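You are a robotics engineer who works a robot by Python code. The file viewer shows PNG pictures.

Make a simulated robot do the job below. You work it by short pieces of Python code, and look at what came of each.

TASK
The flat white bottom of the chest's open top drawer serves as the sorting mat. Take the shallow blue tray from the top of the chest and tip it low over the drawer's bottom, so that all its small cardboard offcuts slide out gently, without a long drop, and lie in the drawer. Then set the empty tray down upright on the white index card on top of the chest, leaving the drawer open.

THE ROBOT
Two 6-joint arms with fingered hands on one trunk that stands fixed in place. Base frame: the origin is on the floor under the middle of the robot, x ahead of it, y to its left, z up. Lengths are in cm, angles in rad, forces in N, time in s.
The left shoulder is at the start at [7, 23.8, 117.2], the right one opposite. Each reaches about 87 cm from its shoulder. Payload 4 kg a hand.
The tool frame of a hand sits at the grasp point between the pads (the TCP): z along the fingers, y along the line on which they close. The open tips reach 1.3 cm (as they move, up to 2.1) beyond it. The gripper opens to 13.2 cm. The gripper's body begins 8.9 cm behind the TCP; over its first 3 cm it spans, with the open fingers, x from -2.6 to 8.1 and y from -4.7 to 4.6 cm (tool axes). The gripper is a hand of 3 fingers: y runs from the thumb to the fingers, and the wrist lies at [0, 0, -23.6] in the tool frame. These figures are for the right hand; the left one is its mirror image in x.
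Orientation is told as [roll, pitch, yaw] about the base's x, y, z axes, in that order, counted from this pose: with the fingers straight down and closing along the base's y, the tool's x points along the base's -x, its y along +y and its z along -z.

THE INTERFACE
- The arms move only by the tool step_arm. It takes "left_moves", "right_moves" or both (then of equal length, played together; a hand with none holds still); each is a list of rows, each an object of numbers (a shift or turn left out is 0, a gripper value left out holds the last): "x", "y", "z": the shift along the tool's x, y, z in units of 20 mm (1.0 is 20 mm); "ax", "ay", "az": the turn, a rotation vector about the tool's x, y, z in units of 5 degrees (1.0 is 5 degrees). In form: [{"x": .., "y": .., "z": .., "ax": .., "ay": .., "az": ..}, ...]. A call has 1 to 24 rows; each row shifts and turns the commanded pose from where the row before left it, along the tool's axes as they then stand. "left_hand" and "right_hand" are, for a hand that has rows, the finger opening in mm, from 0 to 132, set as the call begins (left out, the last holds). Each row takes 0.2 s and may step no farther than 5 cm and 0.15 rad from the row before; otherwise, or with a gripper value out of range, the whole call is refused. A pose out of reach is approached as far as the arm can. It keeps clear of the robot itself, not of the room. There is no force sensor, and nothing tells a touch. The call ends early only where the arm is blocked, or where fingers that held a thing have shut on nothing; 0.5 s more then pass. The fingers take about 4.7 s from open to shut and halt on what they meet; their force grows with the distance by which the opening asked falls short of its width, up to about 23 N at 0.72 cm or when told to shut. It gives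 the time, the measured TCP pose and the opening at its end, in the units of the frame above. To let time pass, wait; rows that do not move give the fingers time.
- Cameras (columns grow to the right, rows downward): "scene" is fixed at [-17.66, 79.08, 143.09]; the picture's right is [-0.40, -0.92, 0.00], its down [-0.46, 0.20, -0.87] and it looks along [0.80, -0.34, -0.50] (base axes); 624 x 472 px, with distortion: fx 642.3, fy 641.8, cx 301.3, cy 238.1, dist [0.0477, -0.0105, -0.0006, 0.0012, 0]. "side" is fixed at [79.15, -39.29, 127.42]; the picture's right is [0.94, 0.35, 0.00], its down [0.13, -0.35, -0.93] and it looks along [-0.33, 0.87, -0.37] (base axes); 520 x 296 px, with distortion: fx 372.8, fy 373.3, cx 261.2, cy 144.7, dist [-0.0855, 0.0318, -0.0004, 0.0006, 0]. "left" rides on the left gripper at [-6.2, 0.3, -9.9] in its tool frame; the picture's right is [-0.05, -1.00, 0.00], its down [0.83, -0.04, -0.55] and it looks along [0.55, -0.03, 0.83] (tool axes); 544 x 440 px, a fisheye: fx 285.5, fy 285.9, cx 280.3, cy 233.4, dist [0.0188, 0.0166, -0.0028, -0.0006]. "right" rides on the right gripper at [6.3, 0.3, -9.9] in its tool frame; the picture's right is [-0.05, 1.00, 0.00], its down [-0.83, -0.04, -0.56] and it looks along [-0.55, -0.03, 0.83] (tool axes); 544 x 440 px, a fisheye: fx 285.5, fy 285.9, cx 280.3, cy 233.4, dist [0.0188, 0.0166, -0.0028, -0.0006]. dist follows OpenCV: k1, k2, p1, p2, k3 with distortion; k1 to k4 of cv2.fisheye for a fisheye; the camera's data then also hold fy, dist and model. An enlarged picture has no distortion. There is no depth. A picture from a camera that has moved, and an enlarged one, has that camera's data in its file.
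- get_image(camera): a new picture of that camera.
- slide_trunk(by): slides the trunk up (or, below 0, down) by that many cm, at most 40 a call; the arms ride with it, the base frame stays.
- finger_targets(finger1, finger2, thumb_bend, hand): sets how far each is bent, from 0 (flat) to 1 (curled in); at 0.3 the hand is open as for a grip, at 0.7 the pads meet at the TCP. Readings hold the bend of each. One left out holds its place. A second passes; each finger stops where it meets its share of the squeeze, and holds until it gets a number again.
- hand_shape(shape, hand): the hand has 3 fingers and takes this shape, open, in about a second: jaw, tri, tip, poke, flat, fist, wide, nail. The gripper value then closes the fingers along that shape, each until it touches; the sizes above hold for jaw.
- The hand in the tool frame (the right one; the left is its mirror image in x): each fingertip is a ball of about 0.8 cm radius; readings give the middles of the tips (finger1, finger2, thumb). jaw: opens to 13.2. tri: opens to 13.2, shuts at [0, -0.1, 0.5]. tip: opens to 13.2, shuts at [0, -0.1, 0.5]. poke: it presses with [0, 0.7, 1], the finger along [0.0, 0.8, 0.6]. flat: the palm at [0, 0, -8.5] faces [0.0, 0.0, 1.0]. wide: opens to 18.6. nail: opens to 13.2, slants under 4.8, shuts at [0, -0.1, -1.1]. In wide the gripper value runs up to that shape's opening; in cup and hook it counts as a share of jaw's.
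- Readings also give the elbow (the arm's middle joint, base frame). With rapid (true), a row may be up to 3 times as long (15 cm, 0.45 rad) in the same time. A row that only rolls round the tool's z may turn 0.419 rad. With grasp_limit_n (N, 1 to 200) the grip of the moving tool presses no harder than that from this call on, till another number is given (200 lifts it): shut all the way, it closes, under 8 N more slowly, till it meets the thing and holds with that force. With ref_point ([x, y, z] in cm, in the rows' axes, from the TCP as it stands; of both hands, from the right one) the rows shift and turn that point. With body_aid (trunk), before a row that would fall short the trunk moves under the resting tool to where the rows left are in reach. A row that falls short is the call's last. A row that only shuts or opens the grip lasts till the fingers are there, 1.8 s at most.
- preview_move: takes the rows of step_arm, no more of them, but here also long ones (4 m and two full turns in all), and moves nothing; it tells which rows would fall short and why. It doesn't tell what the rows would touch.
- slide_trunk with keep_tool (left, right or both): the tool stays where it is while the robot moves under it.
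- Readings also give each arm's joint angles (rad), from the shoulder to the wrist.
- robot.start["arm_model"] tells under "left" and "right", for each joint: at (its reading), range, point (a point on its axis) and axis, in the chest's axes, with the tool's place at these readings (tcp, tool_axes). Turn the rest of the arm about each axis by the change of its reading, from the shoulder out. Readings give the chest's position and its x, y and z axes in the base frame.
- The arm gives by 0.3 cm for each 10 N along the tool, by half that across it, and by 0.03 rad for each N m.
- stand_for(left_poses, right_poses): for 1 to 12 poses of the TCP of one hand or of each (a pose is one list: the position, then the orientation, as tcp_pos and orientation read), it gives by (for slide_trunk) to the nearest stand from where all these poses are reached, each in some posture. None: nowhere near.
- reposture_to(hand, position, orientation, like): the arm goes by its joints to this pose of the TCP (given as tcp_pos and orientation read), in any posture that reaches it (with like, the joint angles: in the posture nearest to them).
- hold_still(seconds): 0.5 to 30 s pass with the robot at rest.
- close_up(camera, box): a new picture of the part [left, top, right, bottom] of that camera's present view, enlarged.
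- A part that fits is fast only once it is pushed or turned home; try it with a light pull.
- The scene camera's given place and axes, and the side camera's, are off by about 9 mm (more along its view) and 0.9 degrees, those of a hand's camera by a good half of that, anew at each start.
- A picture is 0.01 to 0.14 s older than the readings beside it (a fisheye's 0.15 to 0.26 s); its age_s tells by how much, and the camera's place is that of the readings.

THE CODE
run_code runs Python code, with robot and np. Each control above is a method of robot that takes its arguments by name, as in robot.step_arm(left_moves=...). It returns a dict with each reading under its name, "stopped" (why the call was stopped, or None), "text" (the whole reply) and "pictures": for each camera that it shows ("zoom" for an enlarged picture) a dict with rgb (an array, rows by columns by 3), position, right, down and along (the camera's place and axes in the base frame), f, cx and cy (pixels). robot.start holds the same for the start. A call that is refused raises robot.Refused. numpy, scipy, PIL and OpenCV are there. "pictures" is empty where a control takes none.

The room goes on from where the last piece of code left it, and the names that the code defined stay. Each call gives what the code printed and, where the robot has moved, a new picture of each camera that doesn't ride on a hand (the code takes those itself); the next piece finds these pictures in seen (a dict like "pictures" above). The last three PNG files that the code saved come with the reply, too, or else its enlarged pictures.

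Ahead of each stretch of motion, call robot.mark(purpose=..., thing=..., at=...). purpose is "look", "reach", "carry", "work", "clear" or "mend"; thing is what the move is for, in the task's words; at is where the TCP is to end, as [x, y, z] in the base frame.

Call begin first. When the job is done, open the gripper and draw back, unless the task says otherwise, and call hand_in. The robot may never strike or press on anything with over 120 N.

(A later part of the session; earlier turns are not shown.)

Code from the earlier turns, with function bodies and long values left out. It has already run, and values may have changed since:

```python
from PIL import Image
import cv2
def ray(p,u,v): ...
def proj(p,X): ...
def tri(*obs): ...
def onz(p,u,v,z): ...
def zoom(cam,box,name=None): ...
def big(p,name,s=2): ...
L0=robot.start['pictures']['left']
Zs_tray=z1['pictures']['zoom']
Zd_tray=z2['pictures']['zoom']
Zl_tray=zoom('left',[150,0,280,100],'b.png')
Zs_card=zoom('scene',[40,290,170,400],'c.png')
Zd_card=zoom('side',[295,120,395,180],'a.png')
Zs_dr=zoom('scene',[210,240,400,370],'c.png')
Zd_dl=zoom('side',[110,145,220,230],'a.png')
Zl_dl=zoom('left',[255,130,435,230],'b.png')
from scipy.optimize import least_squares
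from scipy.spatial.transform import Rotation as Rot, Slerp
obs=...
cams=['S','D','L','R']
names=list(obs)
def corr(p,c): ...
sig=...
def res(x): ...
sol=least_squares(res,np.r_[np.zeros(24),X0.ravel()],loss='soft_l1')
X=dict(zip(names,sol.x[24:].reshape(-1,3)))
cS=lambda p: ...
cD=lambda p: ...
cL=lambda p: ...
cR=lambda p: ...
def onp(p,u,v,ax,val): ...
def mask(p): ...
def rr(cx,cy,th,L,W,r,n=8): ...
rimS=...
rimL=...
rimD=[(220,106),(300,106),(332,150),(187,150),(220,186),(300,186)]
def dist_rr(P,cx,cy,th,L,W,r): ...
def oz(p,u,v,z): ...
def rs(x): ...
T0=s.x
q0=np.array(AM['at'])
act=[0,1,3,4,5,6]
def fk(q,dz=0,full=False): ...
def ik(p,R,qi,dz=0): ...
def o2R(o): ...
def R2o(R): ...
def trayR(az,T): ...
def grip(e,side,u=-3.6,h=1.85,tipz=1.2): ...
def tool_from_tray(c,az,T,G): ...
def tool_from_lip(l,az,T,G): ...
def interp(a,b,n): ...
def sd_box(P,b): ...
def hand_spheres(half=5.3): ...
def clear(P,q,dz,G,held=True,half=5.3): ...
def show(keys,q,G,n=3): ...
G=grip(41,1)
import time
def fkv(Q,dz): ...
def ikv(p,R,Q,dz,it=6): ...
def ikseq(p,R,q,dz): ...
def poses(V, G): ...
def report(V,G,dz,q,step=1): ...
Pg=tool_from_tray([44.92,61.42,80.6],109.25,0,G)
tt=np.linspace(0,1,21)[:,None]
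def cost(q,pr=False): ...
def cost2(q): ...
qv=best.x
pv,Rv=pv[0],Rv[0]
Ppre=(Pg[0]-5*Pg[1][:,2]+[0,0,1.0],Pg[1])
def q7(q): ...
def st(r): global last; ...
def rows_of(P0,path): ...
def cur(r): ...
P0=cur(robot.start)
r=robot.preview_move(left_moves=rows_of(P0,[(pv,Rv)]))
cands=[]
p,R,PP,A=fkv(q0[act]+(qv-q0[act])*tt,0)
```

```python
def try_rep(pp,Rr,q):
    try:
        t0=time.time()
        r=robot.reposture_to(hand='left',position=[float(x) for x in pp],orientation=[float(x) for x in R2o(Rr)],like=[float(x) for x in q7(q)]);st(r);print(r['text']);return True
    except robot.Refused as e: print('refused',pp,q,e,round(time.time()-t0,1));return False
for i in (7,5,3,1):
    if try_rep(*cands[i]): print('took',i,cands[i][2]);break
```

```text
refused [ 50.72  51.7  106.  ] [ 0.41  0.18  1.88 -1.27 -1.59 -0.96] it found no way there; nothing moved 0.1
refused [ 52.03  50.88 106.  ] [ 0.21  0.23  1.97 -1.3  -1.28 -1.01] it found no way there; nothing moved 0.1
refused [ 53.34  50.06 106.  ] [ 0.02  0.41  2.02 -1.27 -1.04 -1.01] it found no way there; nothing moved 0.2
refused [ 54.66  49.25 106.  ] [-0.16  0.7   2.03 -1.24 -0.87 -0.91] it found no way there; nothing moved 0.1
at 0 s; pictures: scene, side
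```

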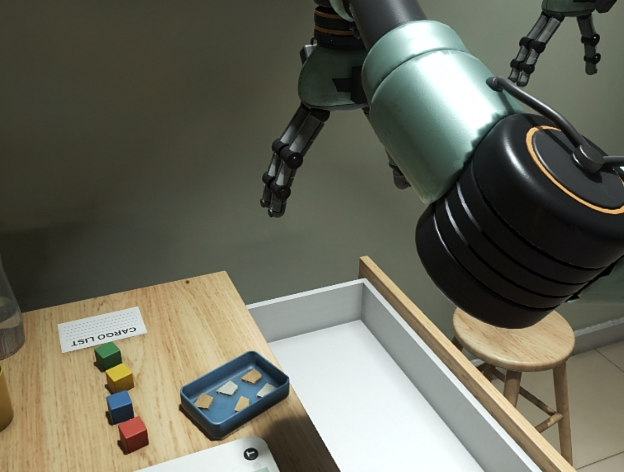

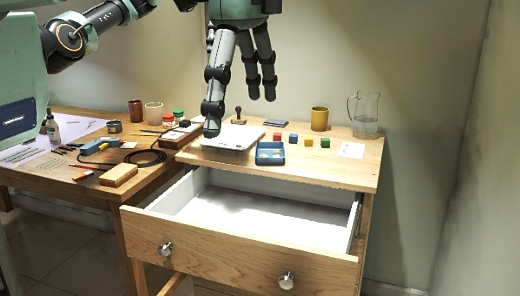

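```python
for t in (0.9,0.82,0.6,0.5):
    q=q0[act]+(qv-q0[act])*t;p,R,_,_=fkv(q[None],0)
    if try_rep(p[0],R[0],q): print('took',t,q,p);break
```

```text
refused [ 59.74  45.07 104.56] [-0.3   1.22  1.91 -1.41 -0.48 -0.64] it found no way there; nothing moved 0.1
{'stopped': None, 'time_s': 4.6, 'left_tcp_pos': [61.42, 43.03, 104.44], 'left_orientation': [-1.665, -0.17, 1.403], 'left_finger_gap': 13.2, 'left_bend': [0.3, 0.3, 0.3], 'left_fingertips': [[-1.23, 7.37, 0.49], [1.2, 7.35, 0.51], [0.13, -7.48, 0.34]], 'left_joint angles': [-0.255, 1.299, 0.0, 1.913, -1.358, -0.286, -0.721], 'chest position': [0.24, 0.13, 117.19]}
time_s: 4.6
left_tcp_pos: [61.42, 43.03, 104.44]
left_orientation: [-1.665, -0.17, 1.403]
left_finger_gap: 13.2
left_shape: jaw
left_bend: [0.3, 0.3, 0.3]
left_fingertips: [[-1.23, 7.37, 0.49], [1.2, 7.35, 0.51], [0.13, -7.48, 0.34]]
left_joint angles: [-0.255, 1.299, 0.0, 1.913, -1.358, -0.286, -0.721]
left_elbow: [7.77, 54.79, 108.14]
right_tcp_pos: [62.35, 0.49, 115.04]
right_orientation: [-0.001, 0.003, 0.001]
right_finger_gap: 13.19
right_shape: jaw
right_bend: [0.3, 0.3, 0.3]
right_fingertips: [[1.21, 7.37, 0.52], [-1.17, 7.45, 0.5], [0.0, -7.46, 0.34]]
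right_joint angles: [1.88, -0.387, 0.0, 0.122, 0.126, -1.979, -1.148]
right_elbow: [34.35, -11.23, 129.15]
trunk travel left (down, up): [-61.8, 32.2]
chest position: [0.24, 0.13, 117.19]
chest axes: [[1.0, 0.0, -0.0026], [0.0, 1.0, -0.0017], [0.0026, 0.0017, 1.0]]
took 0.82 [-0.24  1.28  1.9  -1.39 -0.26 -0.7 ] [[ 61.36  43.02 104.53]]
at 5 s; pictures: scene, side
```

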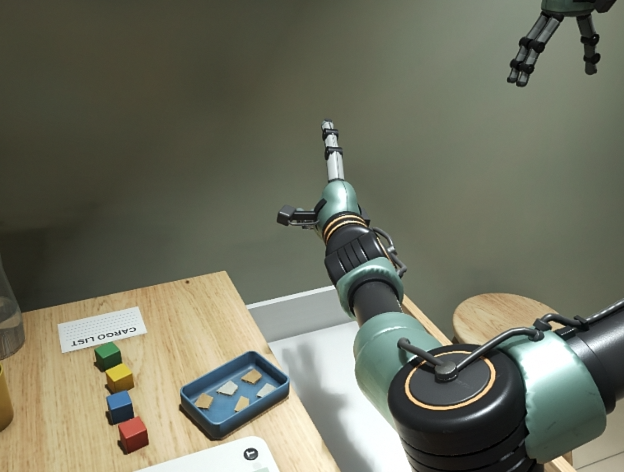

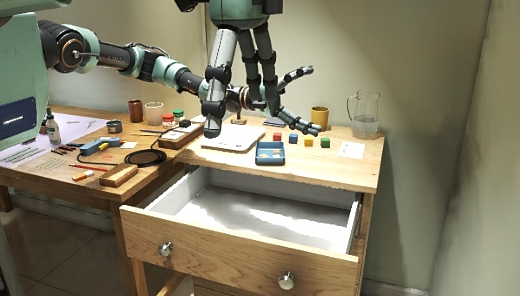

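```python
P1=cur(last);q1=np.array(last['left_joint angles'])[act]
S1=zoom('scene',[250,110,450,310]);im=S1['rgb'].copy()
def draw(im,p,pts,col=(255,0,0)):
    for u,v in proj(p,pts): cv2.circle(im,(int(round(u)),int(round(v))),2,col,-1)
T=np.array([[0,0,0],[-8.1,0,-8.9],[-6.2,.3,-9.9],[-8.1,0,-12],[0,0,-23.6],[4,0,-23.6],[-4,0,-23.6],[6,0,-23.6]]+last['left_fingertips'])
draw(im,cS(S1),T@P1[1].T+P1[0]);Image.fromarray(im).save('a.png')
D1=zoom('side',[150,55,330,140]);im=D1['rgb'].copy();draw(im,cD(D1),T@P1[1].T+P1[0]);Image.fromarray(im).resize((1040,590)).save('b.png')
I=interp(P1,Ppre,24);print(Rot.from_matrix(P1[1].T@Ppre[1]).magnitude())
Qa=ikseq([a for a,b in I[:16]],[b for a,b in I[:16]],q1,0)[0]
for P,q in list(zip(I,Qa))[1::2]: print(q,P[0],clear(P,q7(q),0,G,False,7.4)[:2])
print(robot.preview_move(left_moves=rows_of(P1,I[:16]))['text'])
```

```text
2.952414947732769
[-0.22  1.04  1.94 -1.22 -0.39 -0.97] [ 60.27  43.91 103.03] [(14.8, 'fing', 'top'), (14.9, 'wrist', 'top')]
[-0.19  0.8   1.95 -1.24 -0.5  -1.03] [ 59.12  44.79 101.62] [(8.9, 'arm', 'table'), (11.9, 'arm', 'top')]
[-0.14  0.58  1.93 -1.34 -0.61 -1.02] [ 57.98  45.67 100.21] [(4.4, 'arm', 'table'), (11.8, 'arm', 'top')]
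[-0.09  0.4   1.89 -1.43 -0.74 -0.96] [56.83 46.55 98.8 ] [(1.7, 'arm', 'table'), (9.6, 'arm', 'panel')]
[-0.02  0.26  1.84 -1.49 -0.88 -0.89] [55.68 47.44 97.39] [(0.4, 'arm', 'table'), (6.0, 'arm', 'panel')]
[ 0.05  0.16  1.78 -1.5  -1.05 -0.82] [54.53 48.32 95.98] [(0.1, 'arm', 'table'), (3.6, 'arm', 'panel')]
[ 0.14  0.11  1.72 -1.46 -1.23 -0.75] [53.39 49.2  94.57] [(1.0, 'arm', 'table'), (2.3, 'arm', 'panel')]
[ 0.23  0.1   1.67 -1.38 -1.42 -0.68] [52.24 50.08 93.16] [(2.5, 'arm', 'panel'), (2.7, 'arm', 'table')]
every row is in reach
left fingertips at the last pose, as now bent (base frame): [[58.7, 49.3, 89.6], [59.5, 49.2, 91.9], [45.4, 51.9, 95.7]]
at 5 s; pictures: scene, side, a.png, b.png
```

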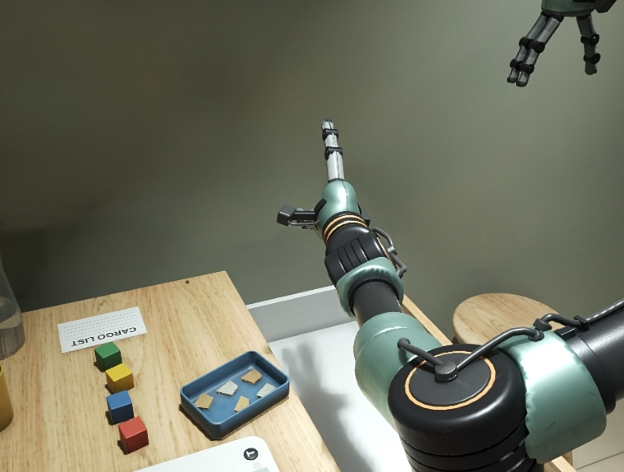

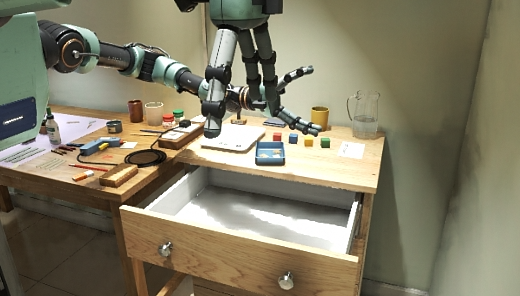

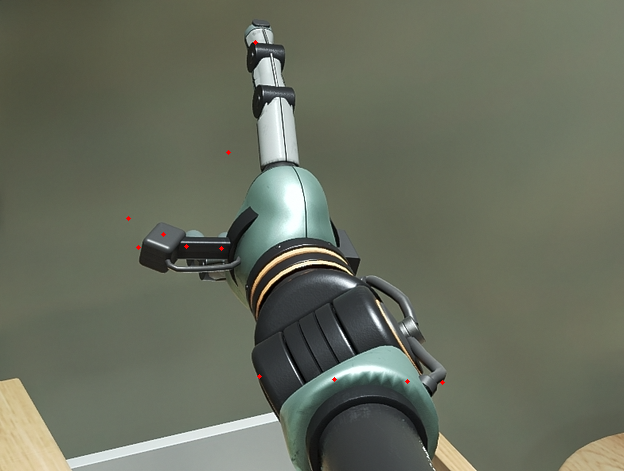

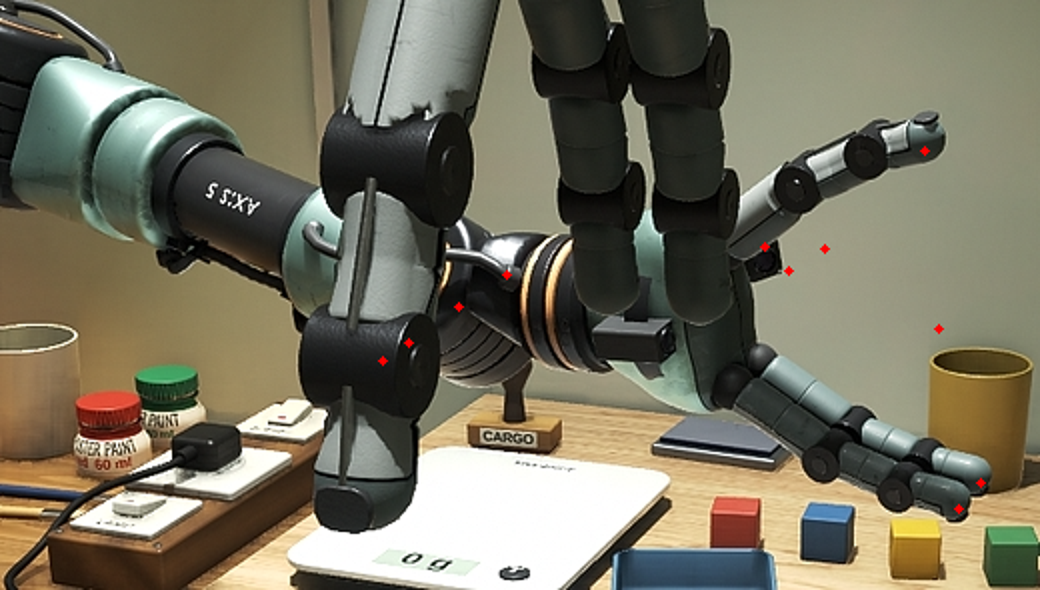

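```python
F1=np.array(last['left_fingertips'])@P1[1].T+P1[0]
Zd_f1=zoom('side',[270,58,340,140]);Image.fromarray(Zd_f1['rgb']).resize((1040,590),Image.LANCZOS).save('a.png')
Zs_fr=zoom('scene',[495,20,615,100],'b.png')
Zd_fr=zoom('side',[195,80,285,145]);Image.fromarray(Zd_fr['rgb']).resize((1040,590),Image.LANCZOS).save('c.png')
FR=np.array(last['right_fingertips'])@o2R(last['right_orientation']).T+last['right_tcp_pos']
print(2*proj(cD(Zd_f1),F1),proj(cS(Zs_fr),FR),2*proj(cD(Zd_fr),FR))
def reach_path(Pa,Pb,n,dip):
    out=[]
    for t,(p,R) in zip(np.linspace(0,1,n+1)[1:],interp(Pa,Pb,n)):
        ax=np.cross([0,0,1],R[:,2]);ax/=np.linalg.norm(ax)
        out.append((p,Rot.from_rotvec(ax*dip*np.sin(np.pi*t)).as_matrix()@R))
    return out
I=reach_path(P1,Ppre,26,0.5)
Qa=ikseq([a for a,b in I[:7]],[b for a,b in I[:7]],q1,0)[0]
for P,q in list(zip(I,Qa)): print(q,P[0],clear(P,q7(q),0,G,False,7.4)[:2])
q=Qa[-1]
for dz in (4,8,11): q=ikseq([I[6][0]],[I[6][1]],q,dz)[0][0];print(dz,q)
Qb=ikseq([a for a,b in I[7:]],[b for a,b in I[7:]],q,11)[0]
for P,q in list(zip(I[7:],Qb))[::2]: print(q,P[0],clear(P,q7(q),11,G,False,7.4)[:2])
print(max(np.linalg.norm([r['ax'],r['ay'],r['az']]) for r in rows_of(P1,I))*np.radians(5))
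```

```text
[[625.   515.45]
 [597.64 548.27]
 [555.82 100.25]] [[137.47 355.5 ]
 [ 84.2  334.45]
 [489.86 292.32]] [[663.72 150.23]
 [815.95 161.38]
 [285.39 462.81]]
[-0.26  1.27  1.95 -1.08 -0.34 -0.96] [ 60.89  43.44 103.79] [(15.6, 'fing', 'top'), (17.3, 'wrist', 'top')]
[-0.28  1.24  2.   -0.87 -0.43 -1.13] [ 60.36  43.84 103.14] [(15.2, 'fing', 'top'), (17.5, 'wrist', 'top')]
[-0.27  1.18  2.04 -0.71 -0.52 -1.27] [ 59.83  44.25 102.49] [(14.8, 'fing', 'top'), (18.0, 'wrist', 'top')]
[-0.24  1.09  2.08 -0.59 -0.61 -1.4 ] [ 59.3   44.66 101.84] [(14.4, 'fing', 'top'), (16.3, 'arm', 'table')]
[-0.2   0.98  2.11 -0.51 -0.71 -1.5 ] [ 58.77  45.06 101.19] [(13.3, 'arm', 'table'), (14.1, 'fing', 'top')]
[-0.16  0.86  2.13 -0.47 -0.81 -1.57] [ 58.24  45.47 100.53] [(10.3, 'arm', 'table'), (12.4, 'arm', 'top')]
[-0.11  0.73  2.15 -0.48 -0.91 -1.61] [57.71 45.88 99.88] [(7.4, 'arm', 'table'), (10.9, 'arm', 'top')]
4 [-0.14  0.64  2.07 -0.6  -0.81 -1.57]
8 [-0.17  0.55  1.98 -0.73 -0.71 -1.5 ]
11 [-0.17  0.49  1.9  -0.84 -0.64 -1.43]
[-0.14  0.42  1.91 -0.84 -0.74 -1.41] [57.18 46.28 99.23] [(13.0, 'arm', 'table'), (13.5, 'fing', 'top')]
[-0.07  0.29  1.88 -0.89 -0.93 -1.31] [56.12 47.1  97.93] [(11.6, 'arm', 'table'), (12.9, 'fing', 'top')]
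[ 0.02  0.2   1.83 -0.93 -1.12 -1.16] [55.06 47.91 96.63] [(11.1, 'arm', 'table'), (12.2, 'fing', 'top')]
[ 0.11  0.16  1.75 -0.95 -1.3  -0.98] [54.01 48.72 95.33] [(11.2, 'fing', 'top'), (11.3, 'arm', 'table')]
[ 0.19  0.16  1.67 -0.93 -1.45 -0.79] [52.95 49.54 94.03] [(10.0, 'fing', 'top'), (12.1, 'arm', 'table')]
[ 0.25  0.17  1.59 -0.89 -1.58 -0.61] [51.89 50.35 92.72] [(8.7, 'fing', 'top'), (13.2, 'arm', 'table')]
[ 0.31  0.2   1.51 -0.83 -1.68 -0.43] [50.83 51.16 91.42] [(7.4, 'fing', 'top'), (12.9, 'fing', 'scale')]
[ 0.35  0.23  1.43 -0.76 -1.76 -0.26] [49.77 51.98 90.12] [(6.3, 'fing', 'top'), (11.3, 'fing', 'scale')]
[ 0.38  0.27  1.36 -0.68 -1.81 -0.09] [48.71 52.79 88.82] [(5.4, 'fing', 'top'), (10.1, 'fing', 'scale')]
[ 0.41  0.3   1.29 -0.59 -1.86  0.06] [47.65 53.6  87.52] [(4.4, 'fing', 'top'), (9.2, 'fing', 'scale')]
0.149987251787012
at 5 s; pictures: a.png, b.png, c.png
```

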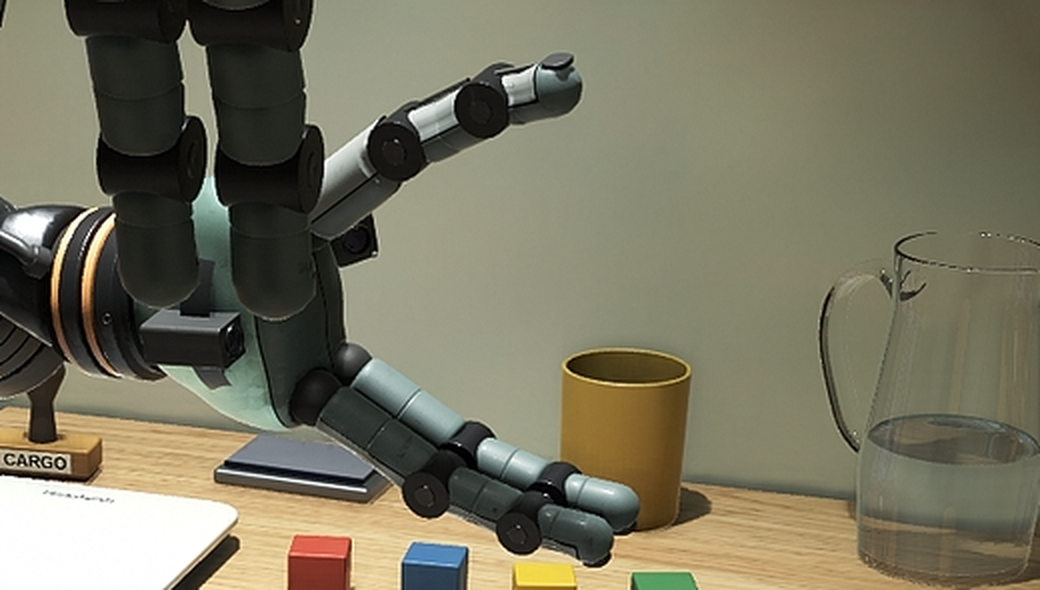

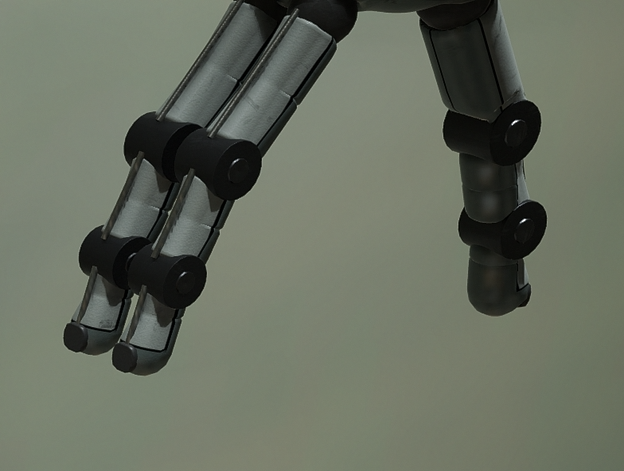

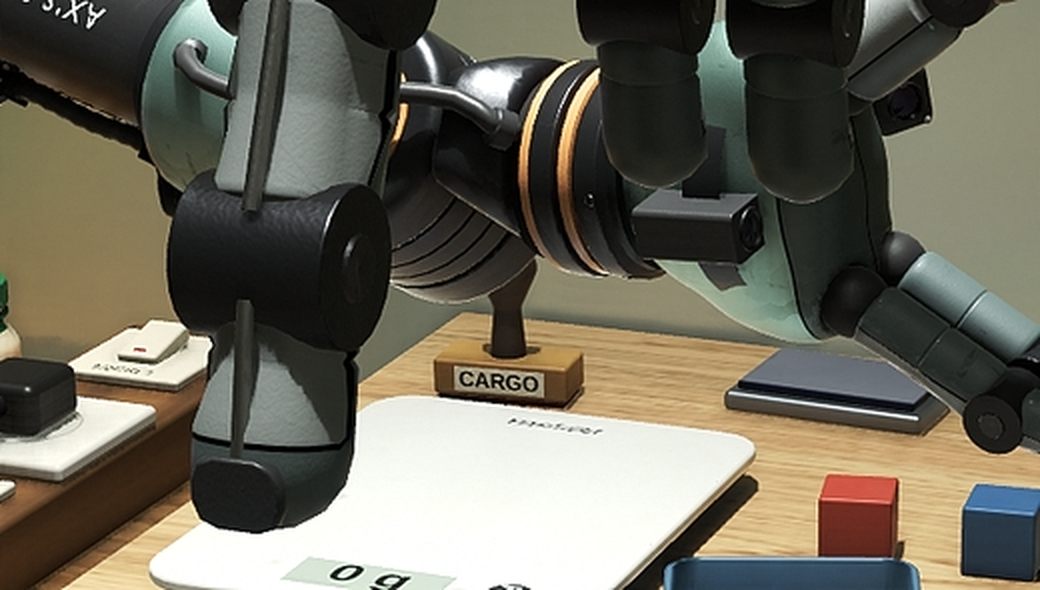

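```python
Ppre=(Pg[0]-4.5*Pg[1][:,2]+[0,0,0.3],Pg[1])
I=reach_path(P1,Ppre,28,0.5)
r=robot.step_arm(left_moves=rows_of(P1,I[:7]),left_hand=115);st(r)
assert r['stopped'] is None and np.linalg.norm(cur(r)[0]-I[6][0])<1
r=robot.slide_trunk(by=11,keep_tool='left');st(r)
assert r['stopped'] is None
rows=rows_of(cur(r),I[7:]);pv_=robot.preview_move(left_moves=rows)['text'];print(pv_)
assert 'every row is in reach' in pv_
r=robot.step_arm(left_moves=rows);st(r)
L2=robot.get_image(camera='left')['pictures']['left'];big(L2,'a.png');print(Ppre[0],R2o(Ppre[1]))
```

```text
{'stopped': None, 'time_s': 6.5, 'left_tcp_pos': [57.9, 45.75, 100.04], 'left_orientation': [-1.539, 0.359, 1.988], 'left_finger_gap': 11.51, 'left_bend': [0.35, 0.35, 0.36], 'left_fingertips': [[-1.25, 6.55, 0.61], [1.28, 6.57, 0.6], [0.02, -6.6, 0.53]], 'left_joint angles': [-0.145, 0.803, 0.0, 2.15, -0.478, -0.867, -1.581], 'chest position': [0.24, 0.08, 117.19]}
{'stopped': None, 'time_s': 8.7, 'left_tcp_pos': [57.89, 45.74, 100.0], 'left_orientation': [-1.539, 0.358, 1.988], 'left_finger_gap': 11.51, 'left_bend': [0.35, 0.35, 0.36], 'left_fingertips': [[-1.25, 6.55, 0.61], [1.28, 6.57, 0.6], [0.02, -6.6, 0.53]], 'left_joint angles': [-0.197, 0.532, 0.0, 1.906, -0.859, -0.588, -1.424], 'chest position': [0.4, 0.14, 128.22]}
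every row is in reach
left fingertips at the last pose, as now bent (base frame): [[54.0, 55.8, 85.3], [53.4, 57.3, 87.1], [41.3, 52.1, 86.2]]
{'stopped': None, 'time_s': 13.9, 'left_tcp_pos': [47.63, 53.76, 86.61], 'left_orientation': [0.002, 0.86, -1.23], 'left_finger_gap': 11.51, 'left_bend': [0.35, 0.35, 0.36], 'left_fingertips': [[-1.25, 6.55, 0.61], [1.28, 6.57, 0.6], [0.02, -6.6, 0.53]], 'left_joint angles': [0.4, 0.302, 0.0, 1.279, -0.585, -1.838, 0.077], 'chest position': [0.48, 0.13, 128.19]}
[47.53 53.96 86.49] [-0.    0.86 -1.23]
at 14 s; pictures: scene, side, a.png
```

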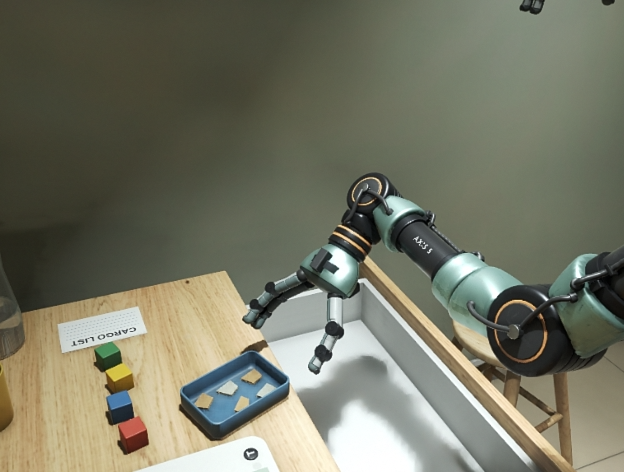

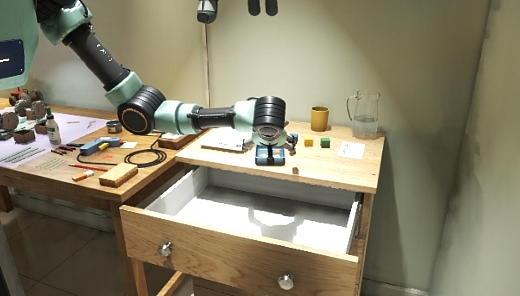

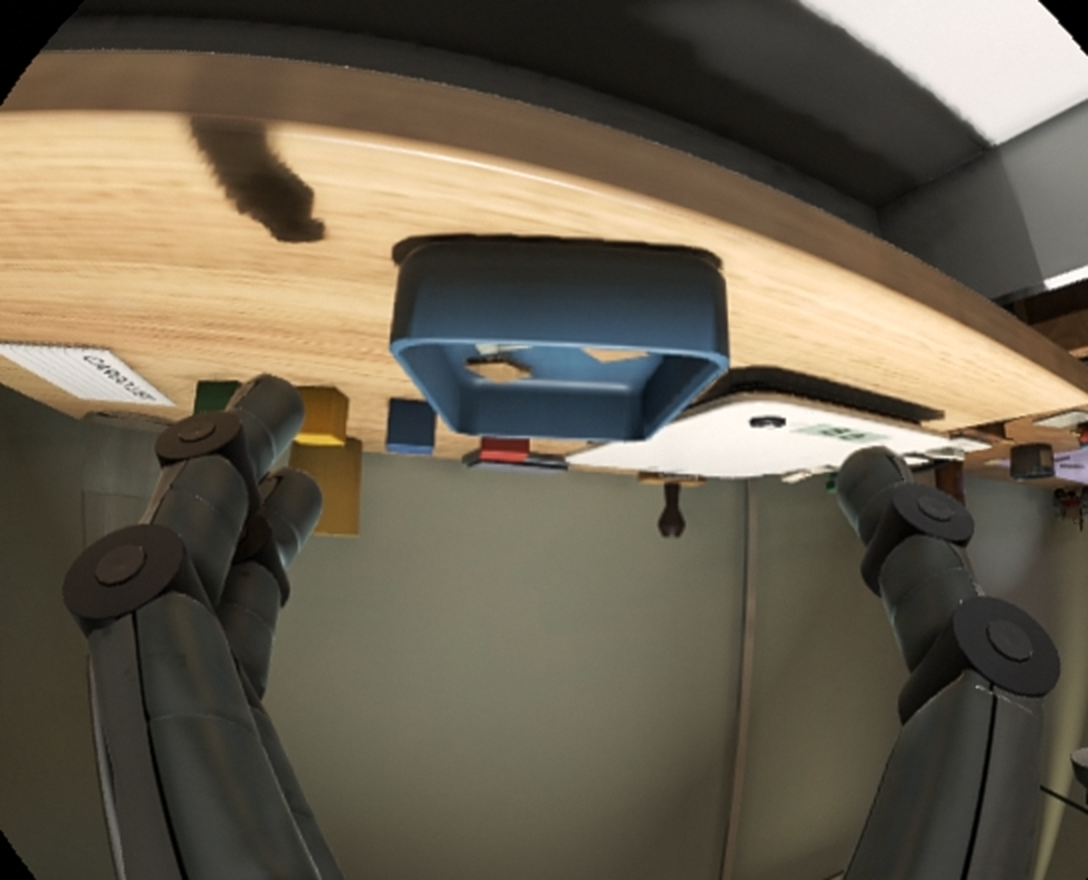

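```python
P2=cur(last);F2=np.array(last['left_fingertips'])@P2[1].T+P2[0]
Zl2=zoom('left',[185,90,375,250]);im=cv2.resize(Zl2['rgb'],None,fx=2,fy=2,interpolation=cv2.INTER_CUBIC)
for z,col in ((T0[6],(255,0,0)),(80.6,(0,255,0))):
    P=rr(*T0[:6]);uv=proj(cL(Zl2),np.c_[P,np.full(len(P),z)])*2+.5
    cv2.polylines(im,[uv.round().astype(np.int32)],True,col,1)
Image.fromarray(im).save('a.png')
print(proj(cL(L2),F2)*2,proj(L2,F2)*2)
print(proj(cL(L2),[X['card_mp'],X['card_mm'],X['card_pp'],X['tare']])*2)
Zs2=zoom('scene',[230,280,350,385],'b.png');print(proj(cS(Zs2),F2))
im=cv2.resize(L2['rgb'],None,fx=2,fy=2,interpolation=cv2.INTER_CUBIC)
def ball(im,p,c,rad,s,col=(255,0,0)):
    d=c-p['position'];d/=np.linalg.norm(d);a=np.cross(d,[0,0,1.]);a/=np.linalg.norm(a);b=np.cross(d,a);th=np.linspace(0,2*np.pi,40)[:,None]
    cv2.polylines(im,[(proj(p,c+rad*(np.cos(th)*a+np.sin(th)*b))*s+(s-1)/2).round().astype(np.int32)],True,col,1)
for c in F2: ball(im,cL(L2),c,.85,2);ball(im,L2,c,.85,2,(0,255,0))
Image.fromarray(im).save('c.png')
```

```text
[[257.76 396.11]
 [280.45 493.65]
 [854.6  474.87]] [[263.84 381.62]
 [284.7  478.01]
 [845.8  460.04]]
[[180.13 406.68]
 [109.69 352.09]
 [ 82.47 398.51]
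 [770.83 431.1 ]]
[[149.91 208.4 ]
 [107.92 180.86]
 [406.68 397.21]]
at 14 s; pictures: a.png, b.png, c.png
```

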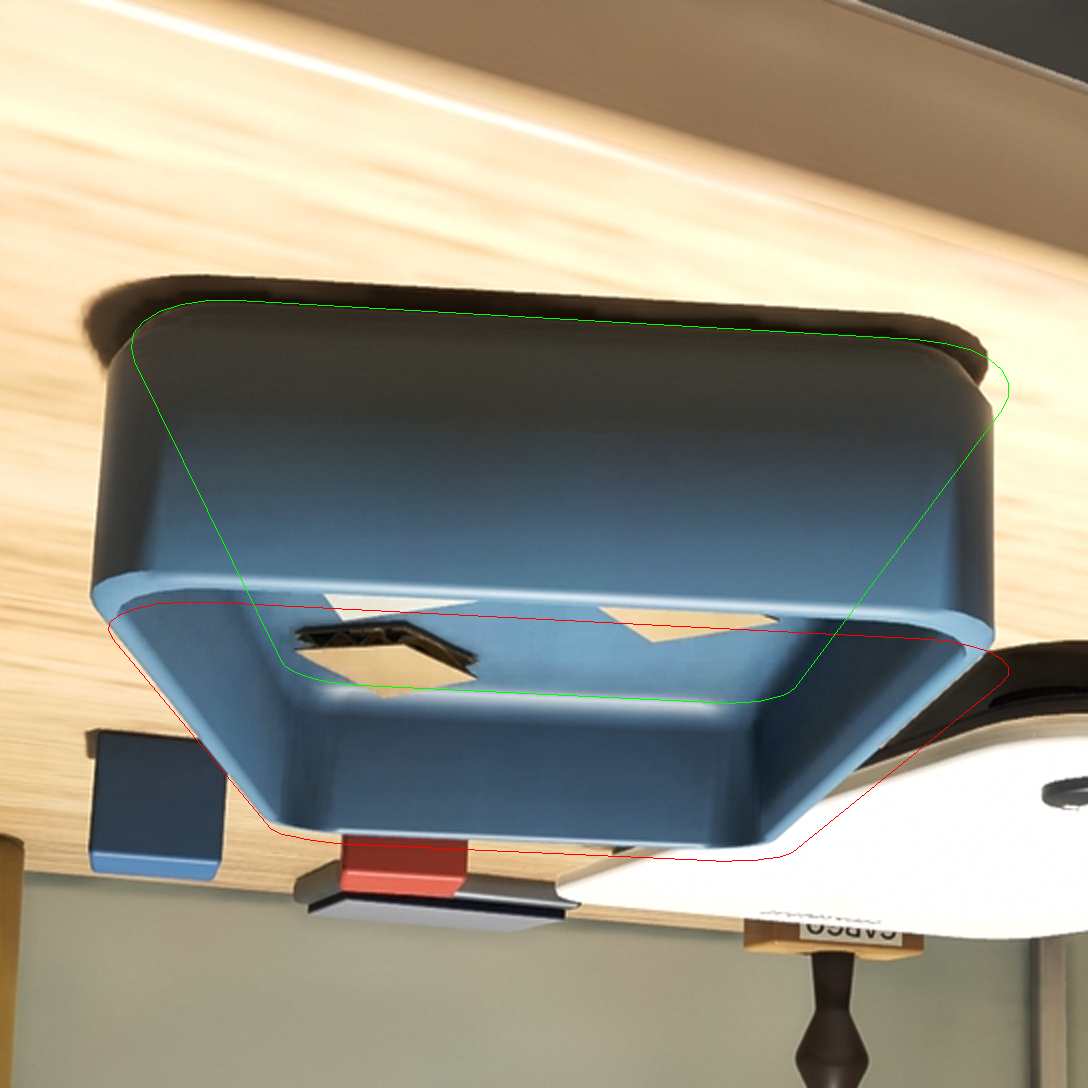

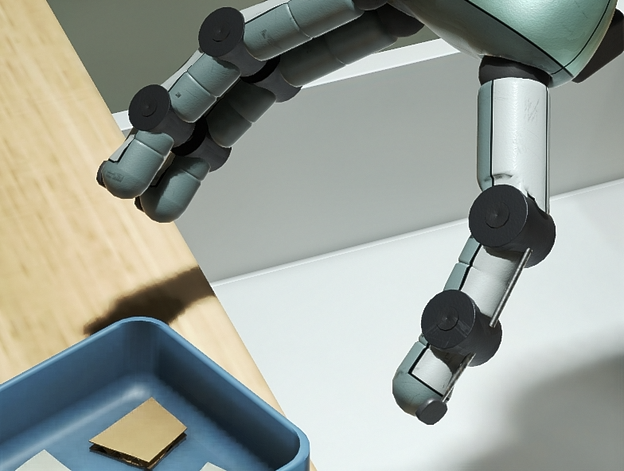

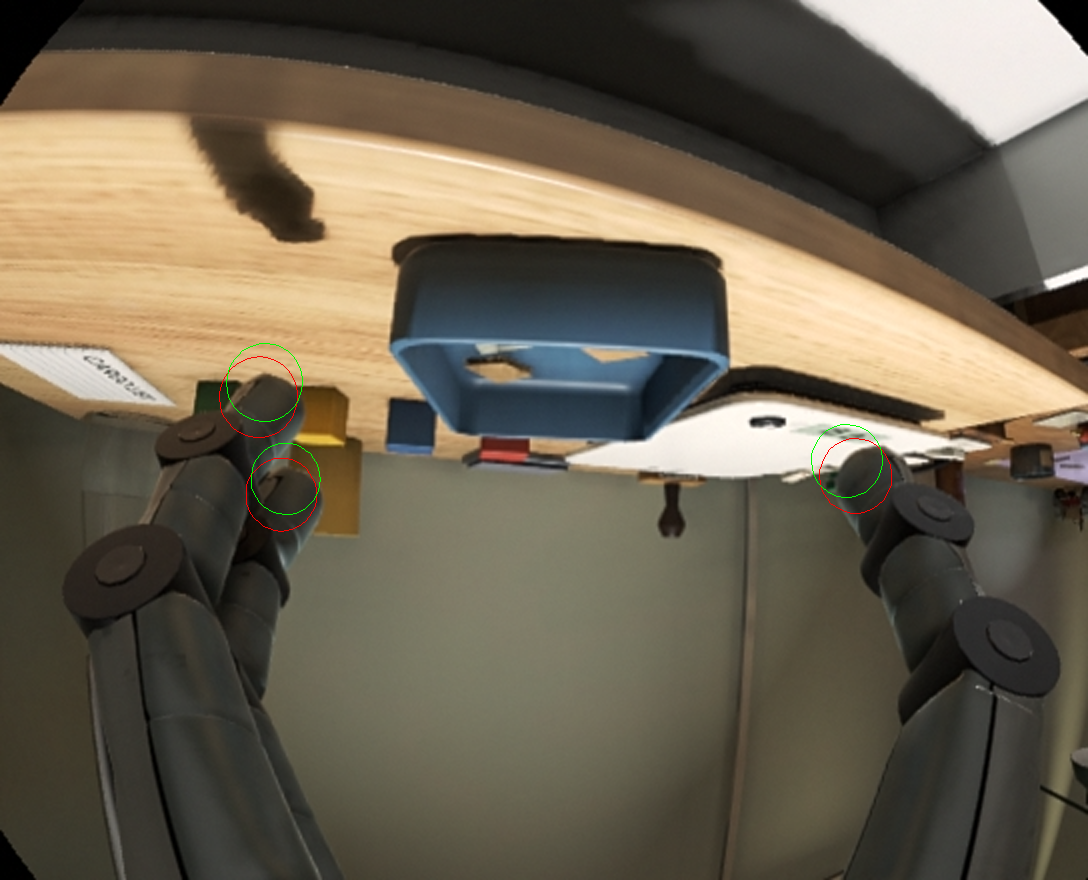

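```python
obs2={k:list(v) for k,v in obs.items()}
obs2['card_mp'].append(('L',L2,172/2,404/2));obs2['card_mm'].append(('L',L2,107/2,348/2));obs2['tare'].append(('L',L2,767/2,422/2))
obs2['A1'].append(('L',Zl2,296/2,648/2));obs2['A3'].append(('L',Zl2,476/2,680/2));obs2['B4'].append(('L',Zl2,341/2,620/2))
RR_=o2R([-0.001,0.003,0.001])
tips=[('D',Zd_f1,307,254,F1[0],P1[1]),('D',Zd_f1,294,269,F1[1],P1[1]),('D',Zd_f1,277.5,44,F1[2],P1[1]),
('S',Zs_fr,144,349,FR[0],RR_),('S',Zs_fr,94,328,FR[1],RR_),('S',Zs_fr,496,288,FR[2],RR_),
('D',Zd_fr,326.5,67.5,FR[0],RR_),('D',Zd_fr,399.5,73.5,FR[1],RR_),('D',Zd_fr,137.5,227.5,FR[2],RR_),
('S',Zs2,164,199,F2[0],P2[1]),('S',Zs2,125,175,F2[1],P2[1]),('S',Zs2,417,390,F2[2],P2[1]),('S',S1,260,36,F1[2],P1[1]),
('L',L2,133,205,F2[0],P2[1]),('L',L2,144.5,250,F2[1],P2[1]),('L',L2,436,240.5,F2[2],P2[1])]
rimL2=[(200,573),(500,586),(900,604),(92,595),(150,673),(260,813),(300,830),(550,840),(700,846),(800,818),(900,733),(993,635)]
rims=[('S',Zs_tray,u,v) for u,v in rimS]+[('L',Zl_tray,u,v) for u,v in rimL]+[('D',Zd_tray,u,v) for u,v in rimD]+[('L',Zl2,u/2,v/2) for u,v in rimL2]
def res2(x,pr=False):
    C={c:x[6*i:6*i+6] for i,c in enumerate(cams)};T=x[24:31];tz=x[31];X=dict(zip(names,x[32:].reshape(-1,3)));r=[tz/.2]
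    for c in cams: r+=list(C[c]/sig[c])
    for n in names:
        for c,p,u,v in obs2[n]:
            o,d=ray(corr(p,C[c]),u,v);w=X[n]-o;r+=list((w/np.linalg.norm(w)-d)/(0.003 if p is L2 or p is Zl2 else 0.0012))
    for g in (['card_mp','card_pp','card_pm','card_mm'],['top_pm','knot','top_mm'],['fr_pm','fr_pp','fr_mm','fr_mp'],['A1','A2','A3','B1','B4','C1','C4','D1','E1','E4']):
        z=np.array([X[n][2] for n in g]);r+=list((z-z.mean())/0.07)
    for c,p,u,v,F,R in tips:
        o,d=ray(corr(p,C[c]),u,v);w=F+tz*R[:,2]-o;e=w-d*(w@d);r+=list(e/0.1)
        if pr: print(c,e)
    P=np.array([oz(corr(p,C[c]),u,v,T[6]) for c,p,u,v in rims]);e=dist_rr(P[:,:2],*T[:6]);r+=list(e/0.1)
    if pr: print(e)
    return np.array(r)
sol2=least_squares(res2,np.r_[sol.x[:24],T0,0,sol.x[24:]],loss='soft_l1');x=sol2.x
C={c:x[6*i:6*i+6] for i,c in enumerate(cams)};T1=x[24:31];X=dict(zip(names,x[32:].reshape(-1,3)))
res2(x,True);print(sol2.cost,C,T1,np.degrees(T1[2]),x[31])
for n in names: print(n,X[n])
for y in (27.2,27.5,27.8):
  print('floor corner',onp(cS(Zs_dr),495,283,1,y),onp(cL(Zl_dl),368,252,1,y),'inner top',onp(cS(Zs_dr),503,161,1,y),onp(cL(Zl_dl),410,297,1,y))
print('back floor corner',tri((cL(L2),877/2,207/2),(cD(Zd_dl),412,134)))
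im=cv2.resize(Zl2['rgb'],None,fx=2,fy=2,interpolation=cv2.INTER_CUBIC)
for z,col in ((T1[6],(255,0,0)),(X['knot'][2],(0,255,0))):
    P=rr(*T1[:6]);uv=proj(cL(Zl2),np.c_[P,np.full(len(P),z)])*2+.5
    cv2.polylines(im,[uv.round().astype(np.int32)],True,col,1)
Image.fromarray(im).save('a.png')
```

```text
D [0.02 0.05 0.12]
D [-0.01  0.01  0.03]
D [-0.24 -0.06 -0.05]
S [-0.03 -0.03 -0.01]
S [ 0.03  0.04 -0.03]
S [ 0.   -0.02  0.06]
D [-0.02 -0.02 -0.05]
D [ 0.06  0.01 -0.04]
D [0.01 0.03 0.07]
S [-0.01  0.11 -0.06]
S [0.08 0.16 0.04]
S [ 0.02 -0.04  0.04]
S [-0.02  0.01 -0.06]
L [-0.03 -0.01 -0.08]
L [-0.04  0.01  0.1 ]
L [0.06 0.08 0.06]
[ 0.    0.02  0.03 -0.01 -0.04 -0.02  0.01 -0.01 -0.12  0.15  0.01 -0.01 -0.09 -0.05 -0.04 -0.01  0.01  0.05  0.05  0.01  0.01  0.11  0.08  0.06  0.12  0.04 -0.01 -0.02
  0.05 -0.04  0.17 -0.05 -0.02 -0.02 -0.01  0.   -0.03 -0.07 -0.03  0.01 -0.02 -0.04 -0.01  0.23 -0.04 -0.1  -0.07  0.03 -0.02]
29.97836074070273 {'S': array([ 0.1 ,  0.4 , -1.11,  0.  , -0.01, -0.01]), 'D': array([ 0.15, -0.12,  0.82, -0.  ,  0.01,  0.01]), 'L': array([-0.33, -0.51,  0.5 ,  0.01, -0.  ,  0.  ]), 'R': array([-0.05,  0.08, -0.38, -0.  ,  0.  ,  0.  ])} [45.29 61.79  1.91 12.96  9.03  1.18 82.91] 109.23096319978818 0.0979202158858773
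card_mp [64.79 82.78 80.16]
card_pp [72.21 82.84 80.19]
card_pm [72.33 70.22 80.18]
card_mm [64.74 70.18 80.17]
top_pm [78.05 53.41 79.89]
knot [76.75 60.8  79.93]
top_mm [16.18 53.49 79.9 ]
fr_pm [76.66 24.76 77.43]
fr_pp [76.72 26.37 77.39]
fr_mm [17.5  24.83 77.42]
fr_mp [17.43 26.43 77.41]
A1 [47.88 65.76 80.69]
A2 [46.35 64.68 80.72]
A3 [44.79 65.87 80.7 ]
B1 [48.83 61.45 80.7 ]
B4 [47.55 63.95 80.71]
C1 [49.86 57.52 80.7 ]
C4 [48.67 60.02 80.69]
D1 [45.26 61.   80.71]
E1 [46.33 56.85 80.7 ]
E4 [44.6  59.07 80.71]
tare [34.19 63.37 81.91]
floor corner [73.17 27.2  64.83] [21.33 27.2  64.12] inner top [73.2  27.2  73.81] [21.27 27.2  73.28]
floor corner [72.64 27.5  65.28] [21.57 27.5  64.83] inner top [72.68 27.5  74.21] [21.51 27.5  73.88]
floor corner [72.12 27.8  65.73] [21.81 27.8  65.53] inner top [72.15 27.8  74.61] [21.75 27.8  74.47]
back floor corner (array([21.91, 63.9 , 65.3 ]), [0.18, 0.18])
at 14 s; pictures: a.png
```

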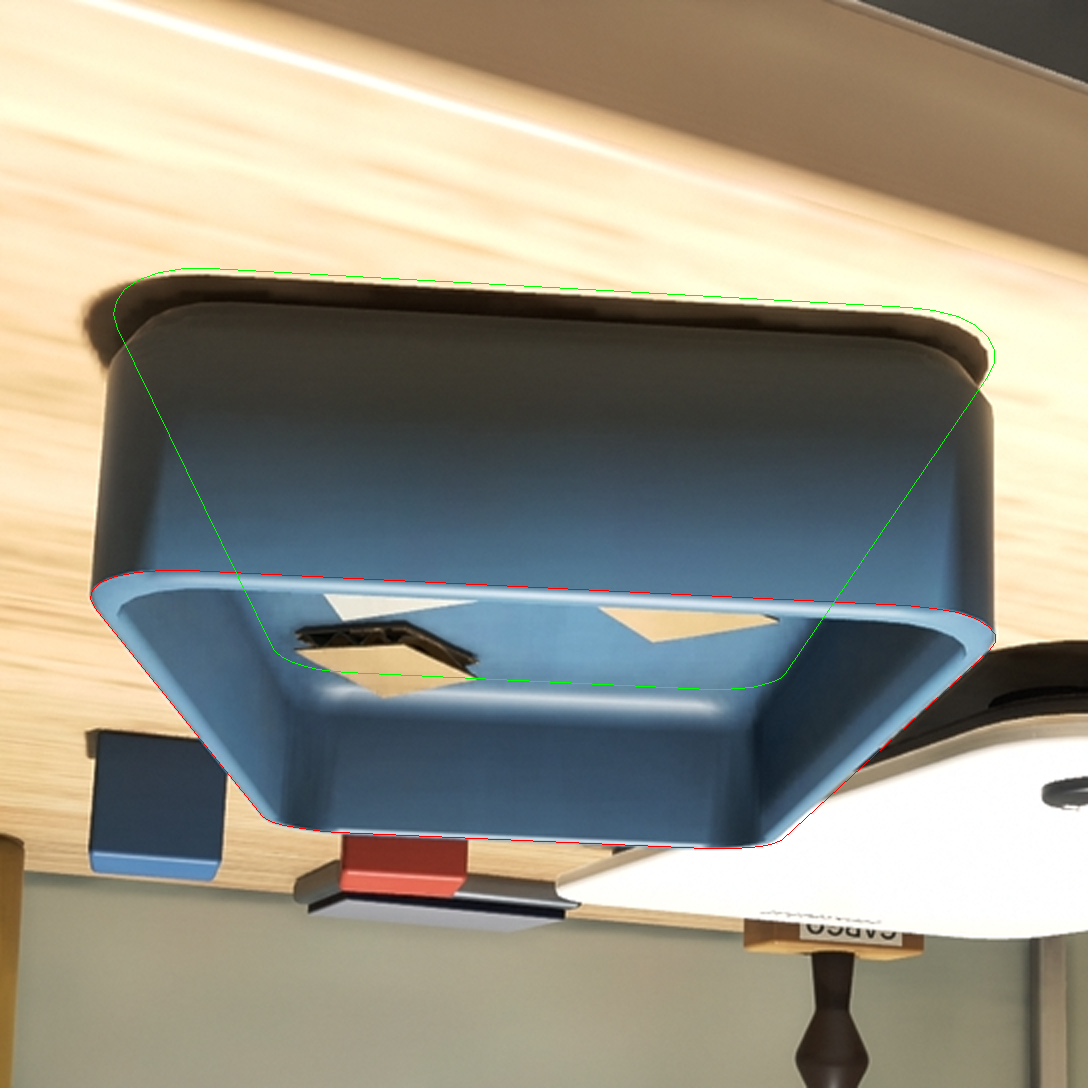

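```python
g=robot.get_image(camera='left');print(g.keys(),g['text'])
Lp=g['pictures']['left'];print(Lp['position'],L2['position'],Zl2['position'])
Bc=lambda p:np.stack([p['right'],p['down'],p['along']],1)
camoff=P0[1].T@(L0['position']-P0[0]);camR=P0[1].T@Bc(L0)
def pose_from_cam(p):
    R=Rot.from_matrix(Bc(p)@camR.T).as_matrix();return p['position']-R@camoff,R
for p in (L2,Lp): a,b=pose_from_cam(p);print(a,R2o(b).round(4).tolist())
print(P2[0],Ppre[0],camoff)
```

```text
dict_keys(['stopped', 'text', 'taken', 'pictures']) taken
[51.82 43.06 88.22] [51.82 43.06 88.22] [51.82 43.06 88.22]
[47.69 53.83 86.41] [0.0072, 0.8592, -1.2274]
[47.69 53.83 86.41] [0.0072, 0.8592, -1.2274]
[47.63 53.76 86.61] [47.53 53.96 86.49] [-6.16  0.33 -9.91]
at 14 s; pictures: none, as the robot has not moved
```

```python
P2=pose_from_cam(L2);F2=np.array(last['left_fingertips'])@P2[1].T+P2[0]
tips=tips[:9]+[('S',Zs2,164,199,F2[0],P2[1]),('S',Zs2,125,175,F2[1],P2[1]),('S',Zs2,417,390,F2[2],P2[1]),('S',S1,260,36,F1[2],P1[1]),
('L',L2,133,205,F2[0],P2[1]),('L',L2,144.5,250,F2[1],P2[1]),('L',L2,436,240.5,F2[2],P2[1])]
sol2=least_squares(res2,sol2.x,loss='soft_l1');x=sol2.x
C={c:x[6*i:6*i+6] for i,c in enumerate(cams)};T1=x[24:31];X=dict(zip(names,x[32:].reshape(-1,3)))
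print(sol2.cost,C,T1,np.degrees(T1[2]),x[31])
for n in names[:12]: print(n,X[n])
print('back floor corner',tri((cL(L2),877/2,207/2),(cD(Zd_dl),412,134)))
for y in (27.5,27.8):
  print('floor corner',onp(cS(Zs_dr),495,283,1,y),onp(cL(Zl_dl),368,252,1,y),'inner top',onp(cS(Zs_dr),503,161,1,y),onp(cL(Zl_dl),410,297,1,y))
print('green',tri((cS(Zs_card),338,220),(cD(Zd_card),185,101)))
```

```text
31.265660322600056 {'S': array([ 0.08,  0.46, -1.3 ,  0.  , -0.01, -0.01]), 'D': array([ 0.11, -0.21,  0.82, -0.01,  0.01,  0.01]), 'L': array([-0.41, -0.66,  0.55,  0.01, -0.  ,  0.  ]), 'R': array([-0.04,  0.09, -0.34, -0.  ,  0.  ,  0.  ])} [45.33 61.86  1.91 12.97  9.04  1.18 82.78] 109.27247684550939 0.08361373786303646
card_mp [64.85 82.92 80.03]
card_pp [72.28 82.98 80.07]
card_pm [72.4  70.33 80.06]
card_mm [64.79 70.29 80.04]
top_pm [78.12 53.49 79.79]
knot [76.81 60.89 79.83]
top_mm [16.23 53.52 79.79]
fr_pm [76.72 24.8  77.34]
fr_pp [76.78 26.41 77.3 ]
fr_mm [17.57 24.83 77.32]
fr_mp [17.5  26.44 77.3 ]
A1 [47.92 65.83 80.55]
back floor corner (array([21.95, 63.95, 65.13]), [0.17, 0.17])
floor corner [72.74 27.5  65.13] [21.62 27.5  64.68] inner top [72.77 27.5  74.08] [21.57 27.5  73.73]
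floor corner [72.21 27.8  65.58] [21.86 27.8  65.38] inner top [72.24 27.8  74.48] [21.81 27.8  74.32]
green (array([61.42, 75.91, 82.58]), [0.02, 0.02])
at 14 s; pictures: none, as the robot has not moved
```

```python
ZT=79.8
G=grip(41,1,u=-3.6,h=1.88,tipz=0.7)
Pg=tool_from_tray([T1[0],T1[1],ZT],np.degrees(T1[2]),0,G);print(Pg[0])
def eased(Pa,Pb,ts):
    s=Slerp([0,1],Rot.from_matrix([Pa[1],Pb[1]]));return [(Pa[0]+(Pb[0]-Pa[0])*t,s(t).as_matrix()) for t in ts]
Pc=(P2[0],o2R([0.003,0.858,-1.231]))
robot.mark(purpose='reach',thing='shallow blue tray',at=[float(x) for x in Pg[0].round(1)])
r=robot.step_arm(left_moves=rows_of(Pc,eased(Pc,Pg,[.15,.38,.6,.78,.9,.97,1])),left_hand=104);st(r)
L3=robot.get_image(camera='left')['pictures']['left'];P3=pose_from_cam(L3);print(P3[0],R2o(P3[1]).round(4).tolist())
big(L3,'a.png');Zs3=zoom('scene',[170,320,320,445],'b.png');Zd3=zoom('side',[235,120,305,180],'c.png')
```

```text
[46.69 57.96 82.14]
{'stopped': None, 'time_s': 15.6, 'left_tcp_pos': [46.51, 57.95, 82.31], 'left_orientation': [0.002, 0.86, -1.23], 'left_finger_gap': 10.14, 'left_bend': [0.39, 0.39, 0.4], 'left_fingertips': [[-1.1, 5.88, 0.48], [1.19, 5.92, 0.52], [-0.06, -6.01, 0.43]], 'left_joint angles': [0.393, 0.363, 0.0, 1.122, -0.513, -1.688, 0.147], 'chest position': [0.48, 0.14, 128.19]}
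[46.44 57.92 82.24] [0.0039, 0.8602, -1.2323]
at 16 s; pictures: scene, side, a.png, b.png, c.png
```

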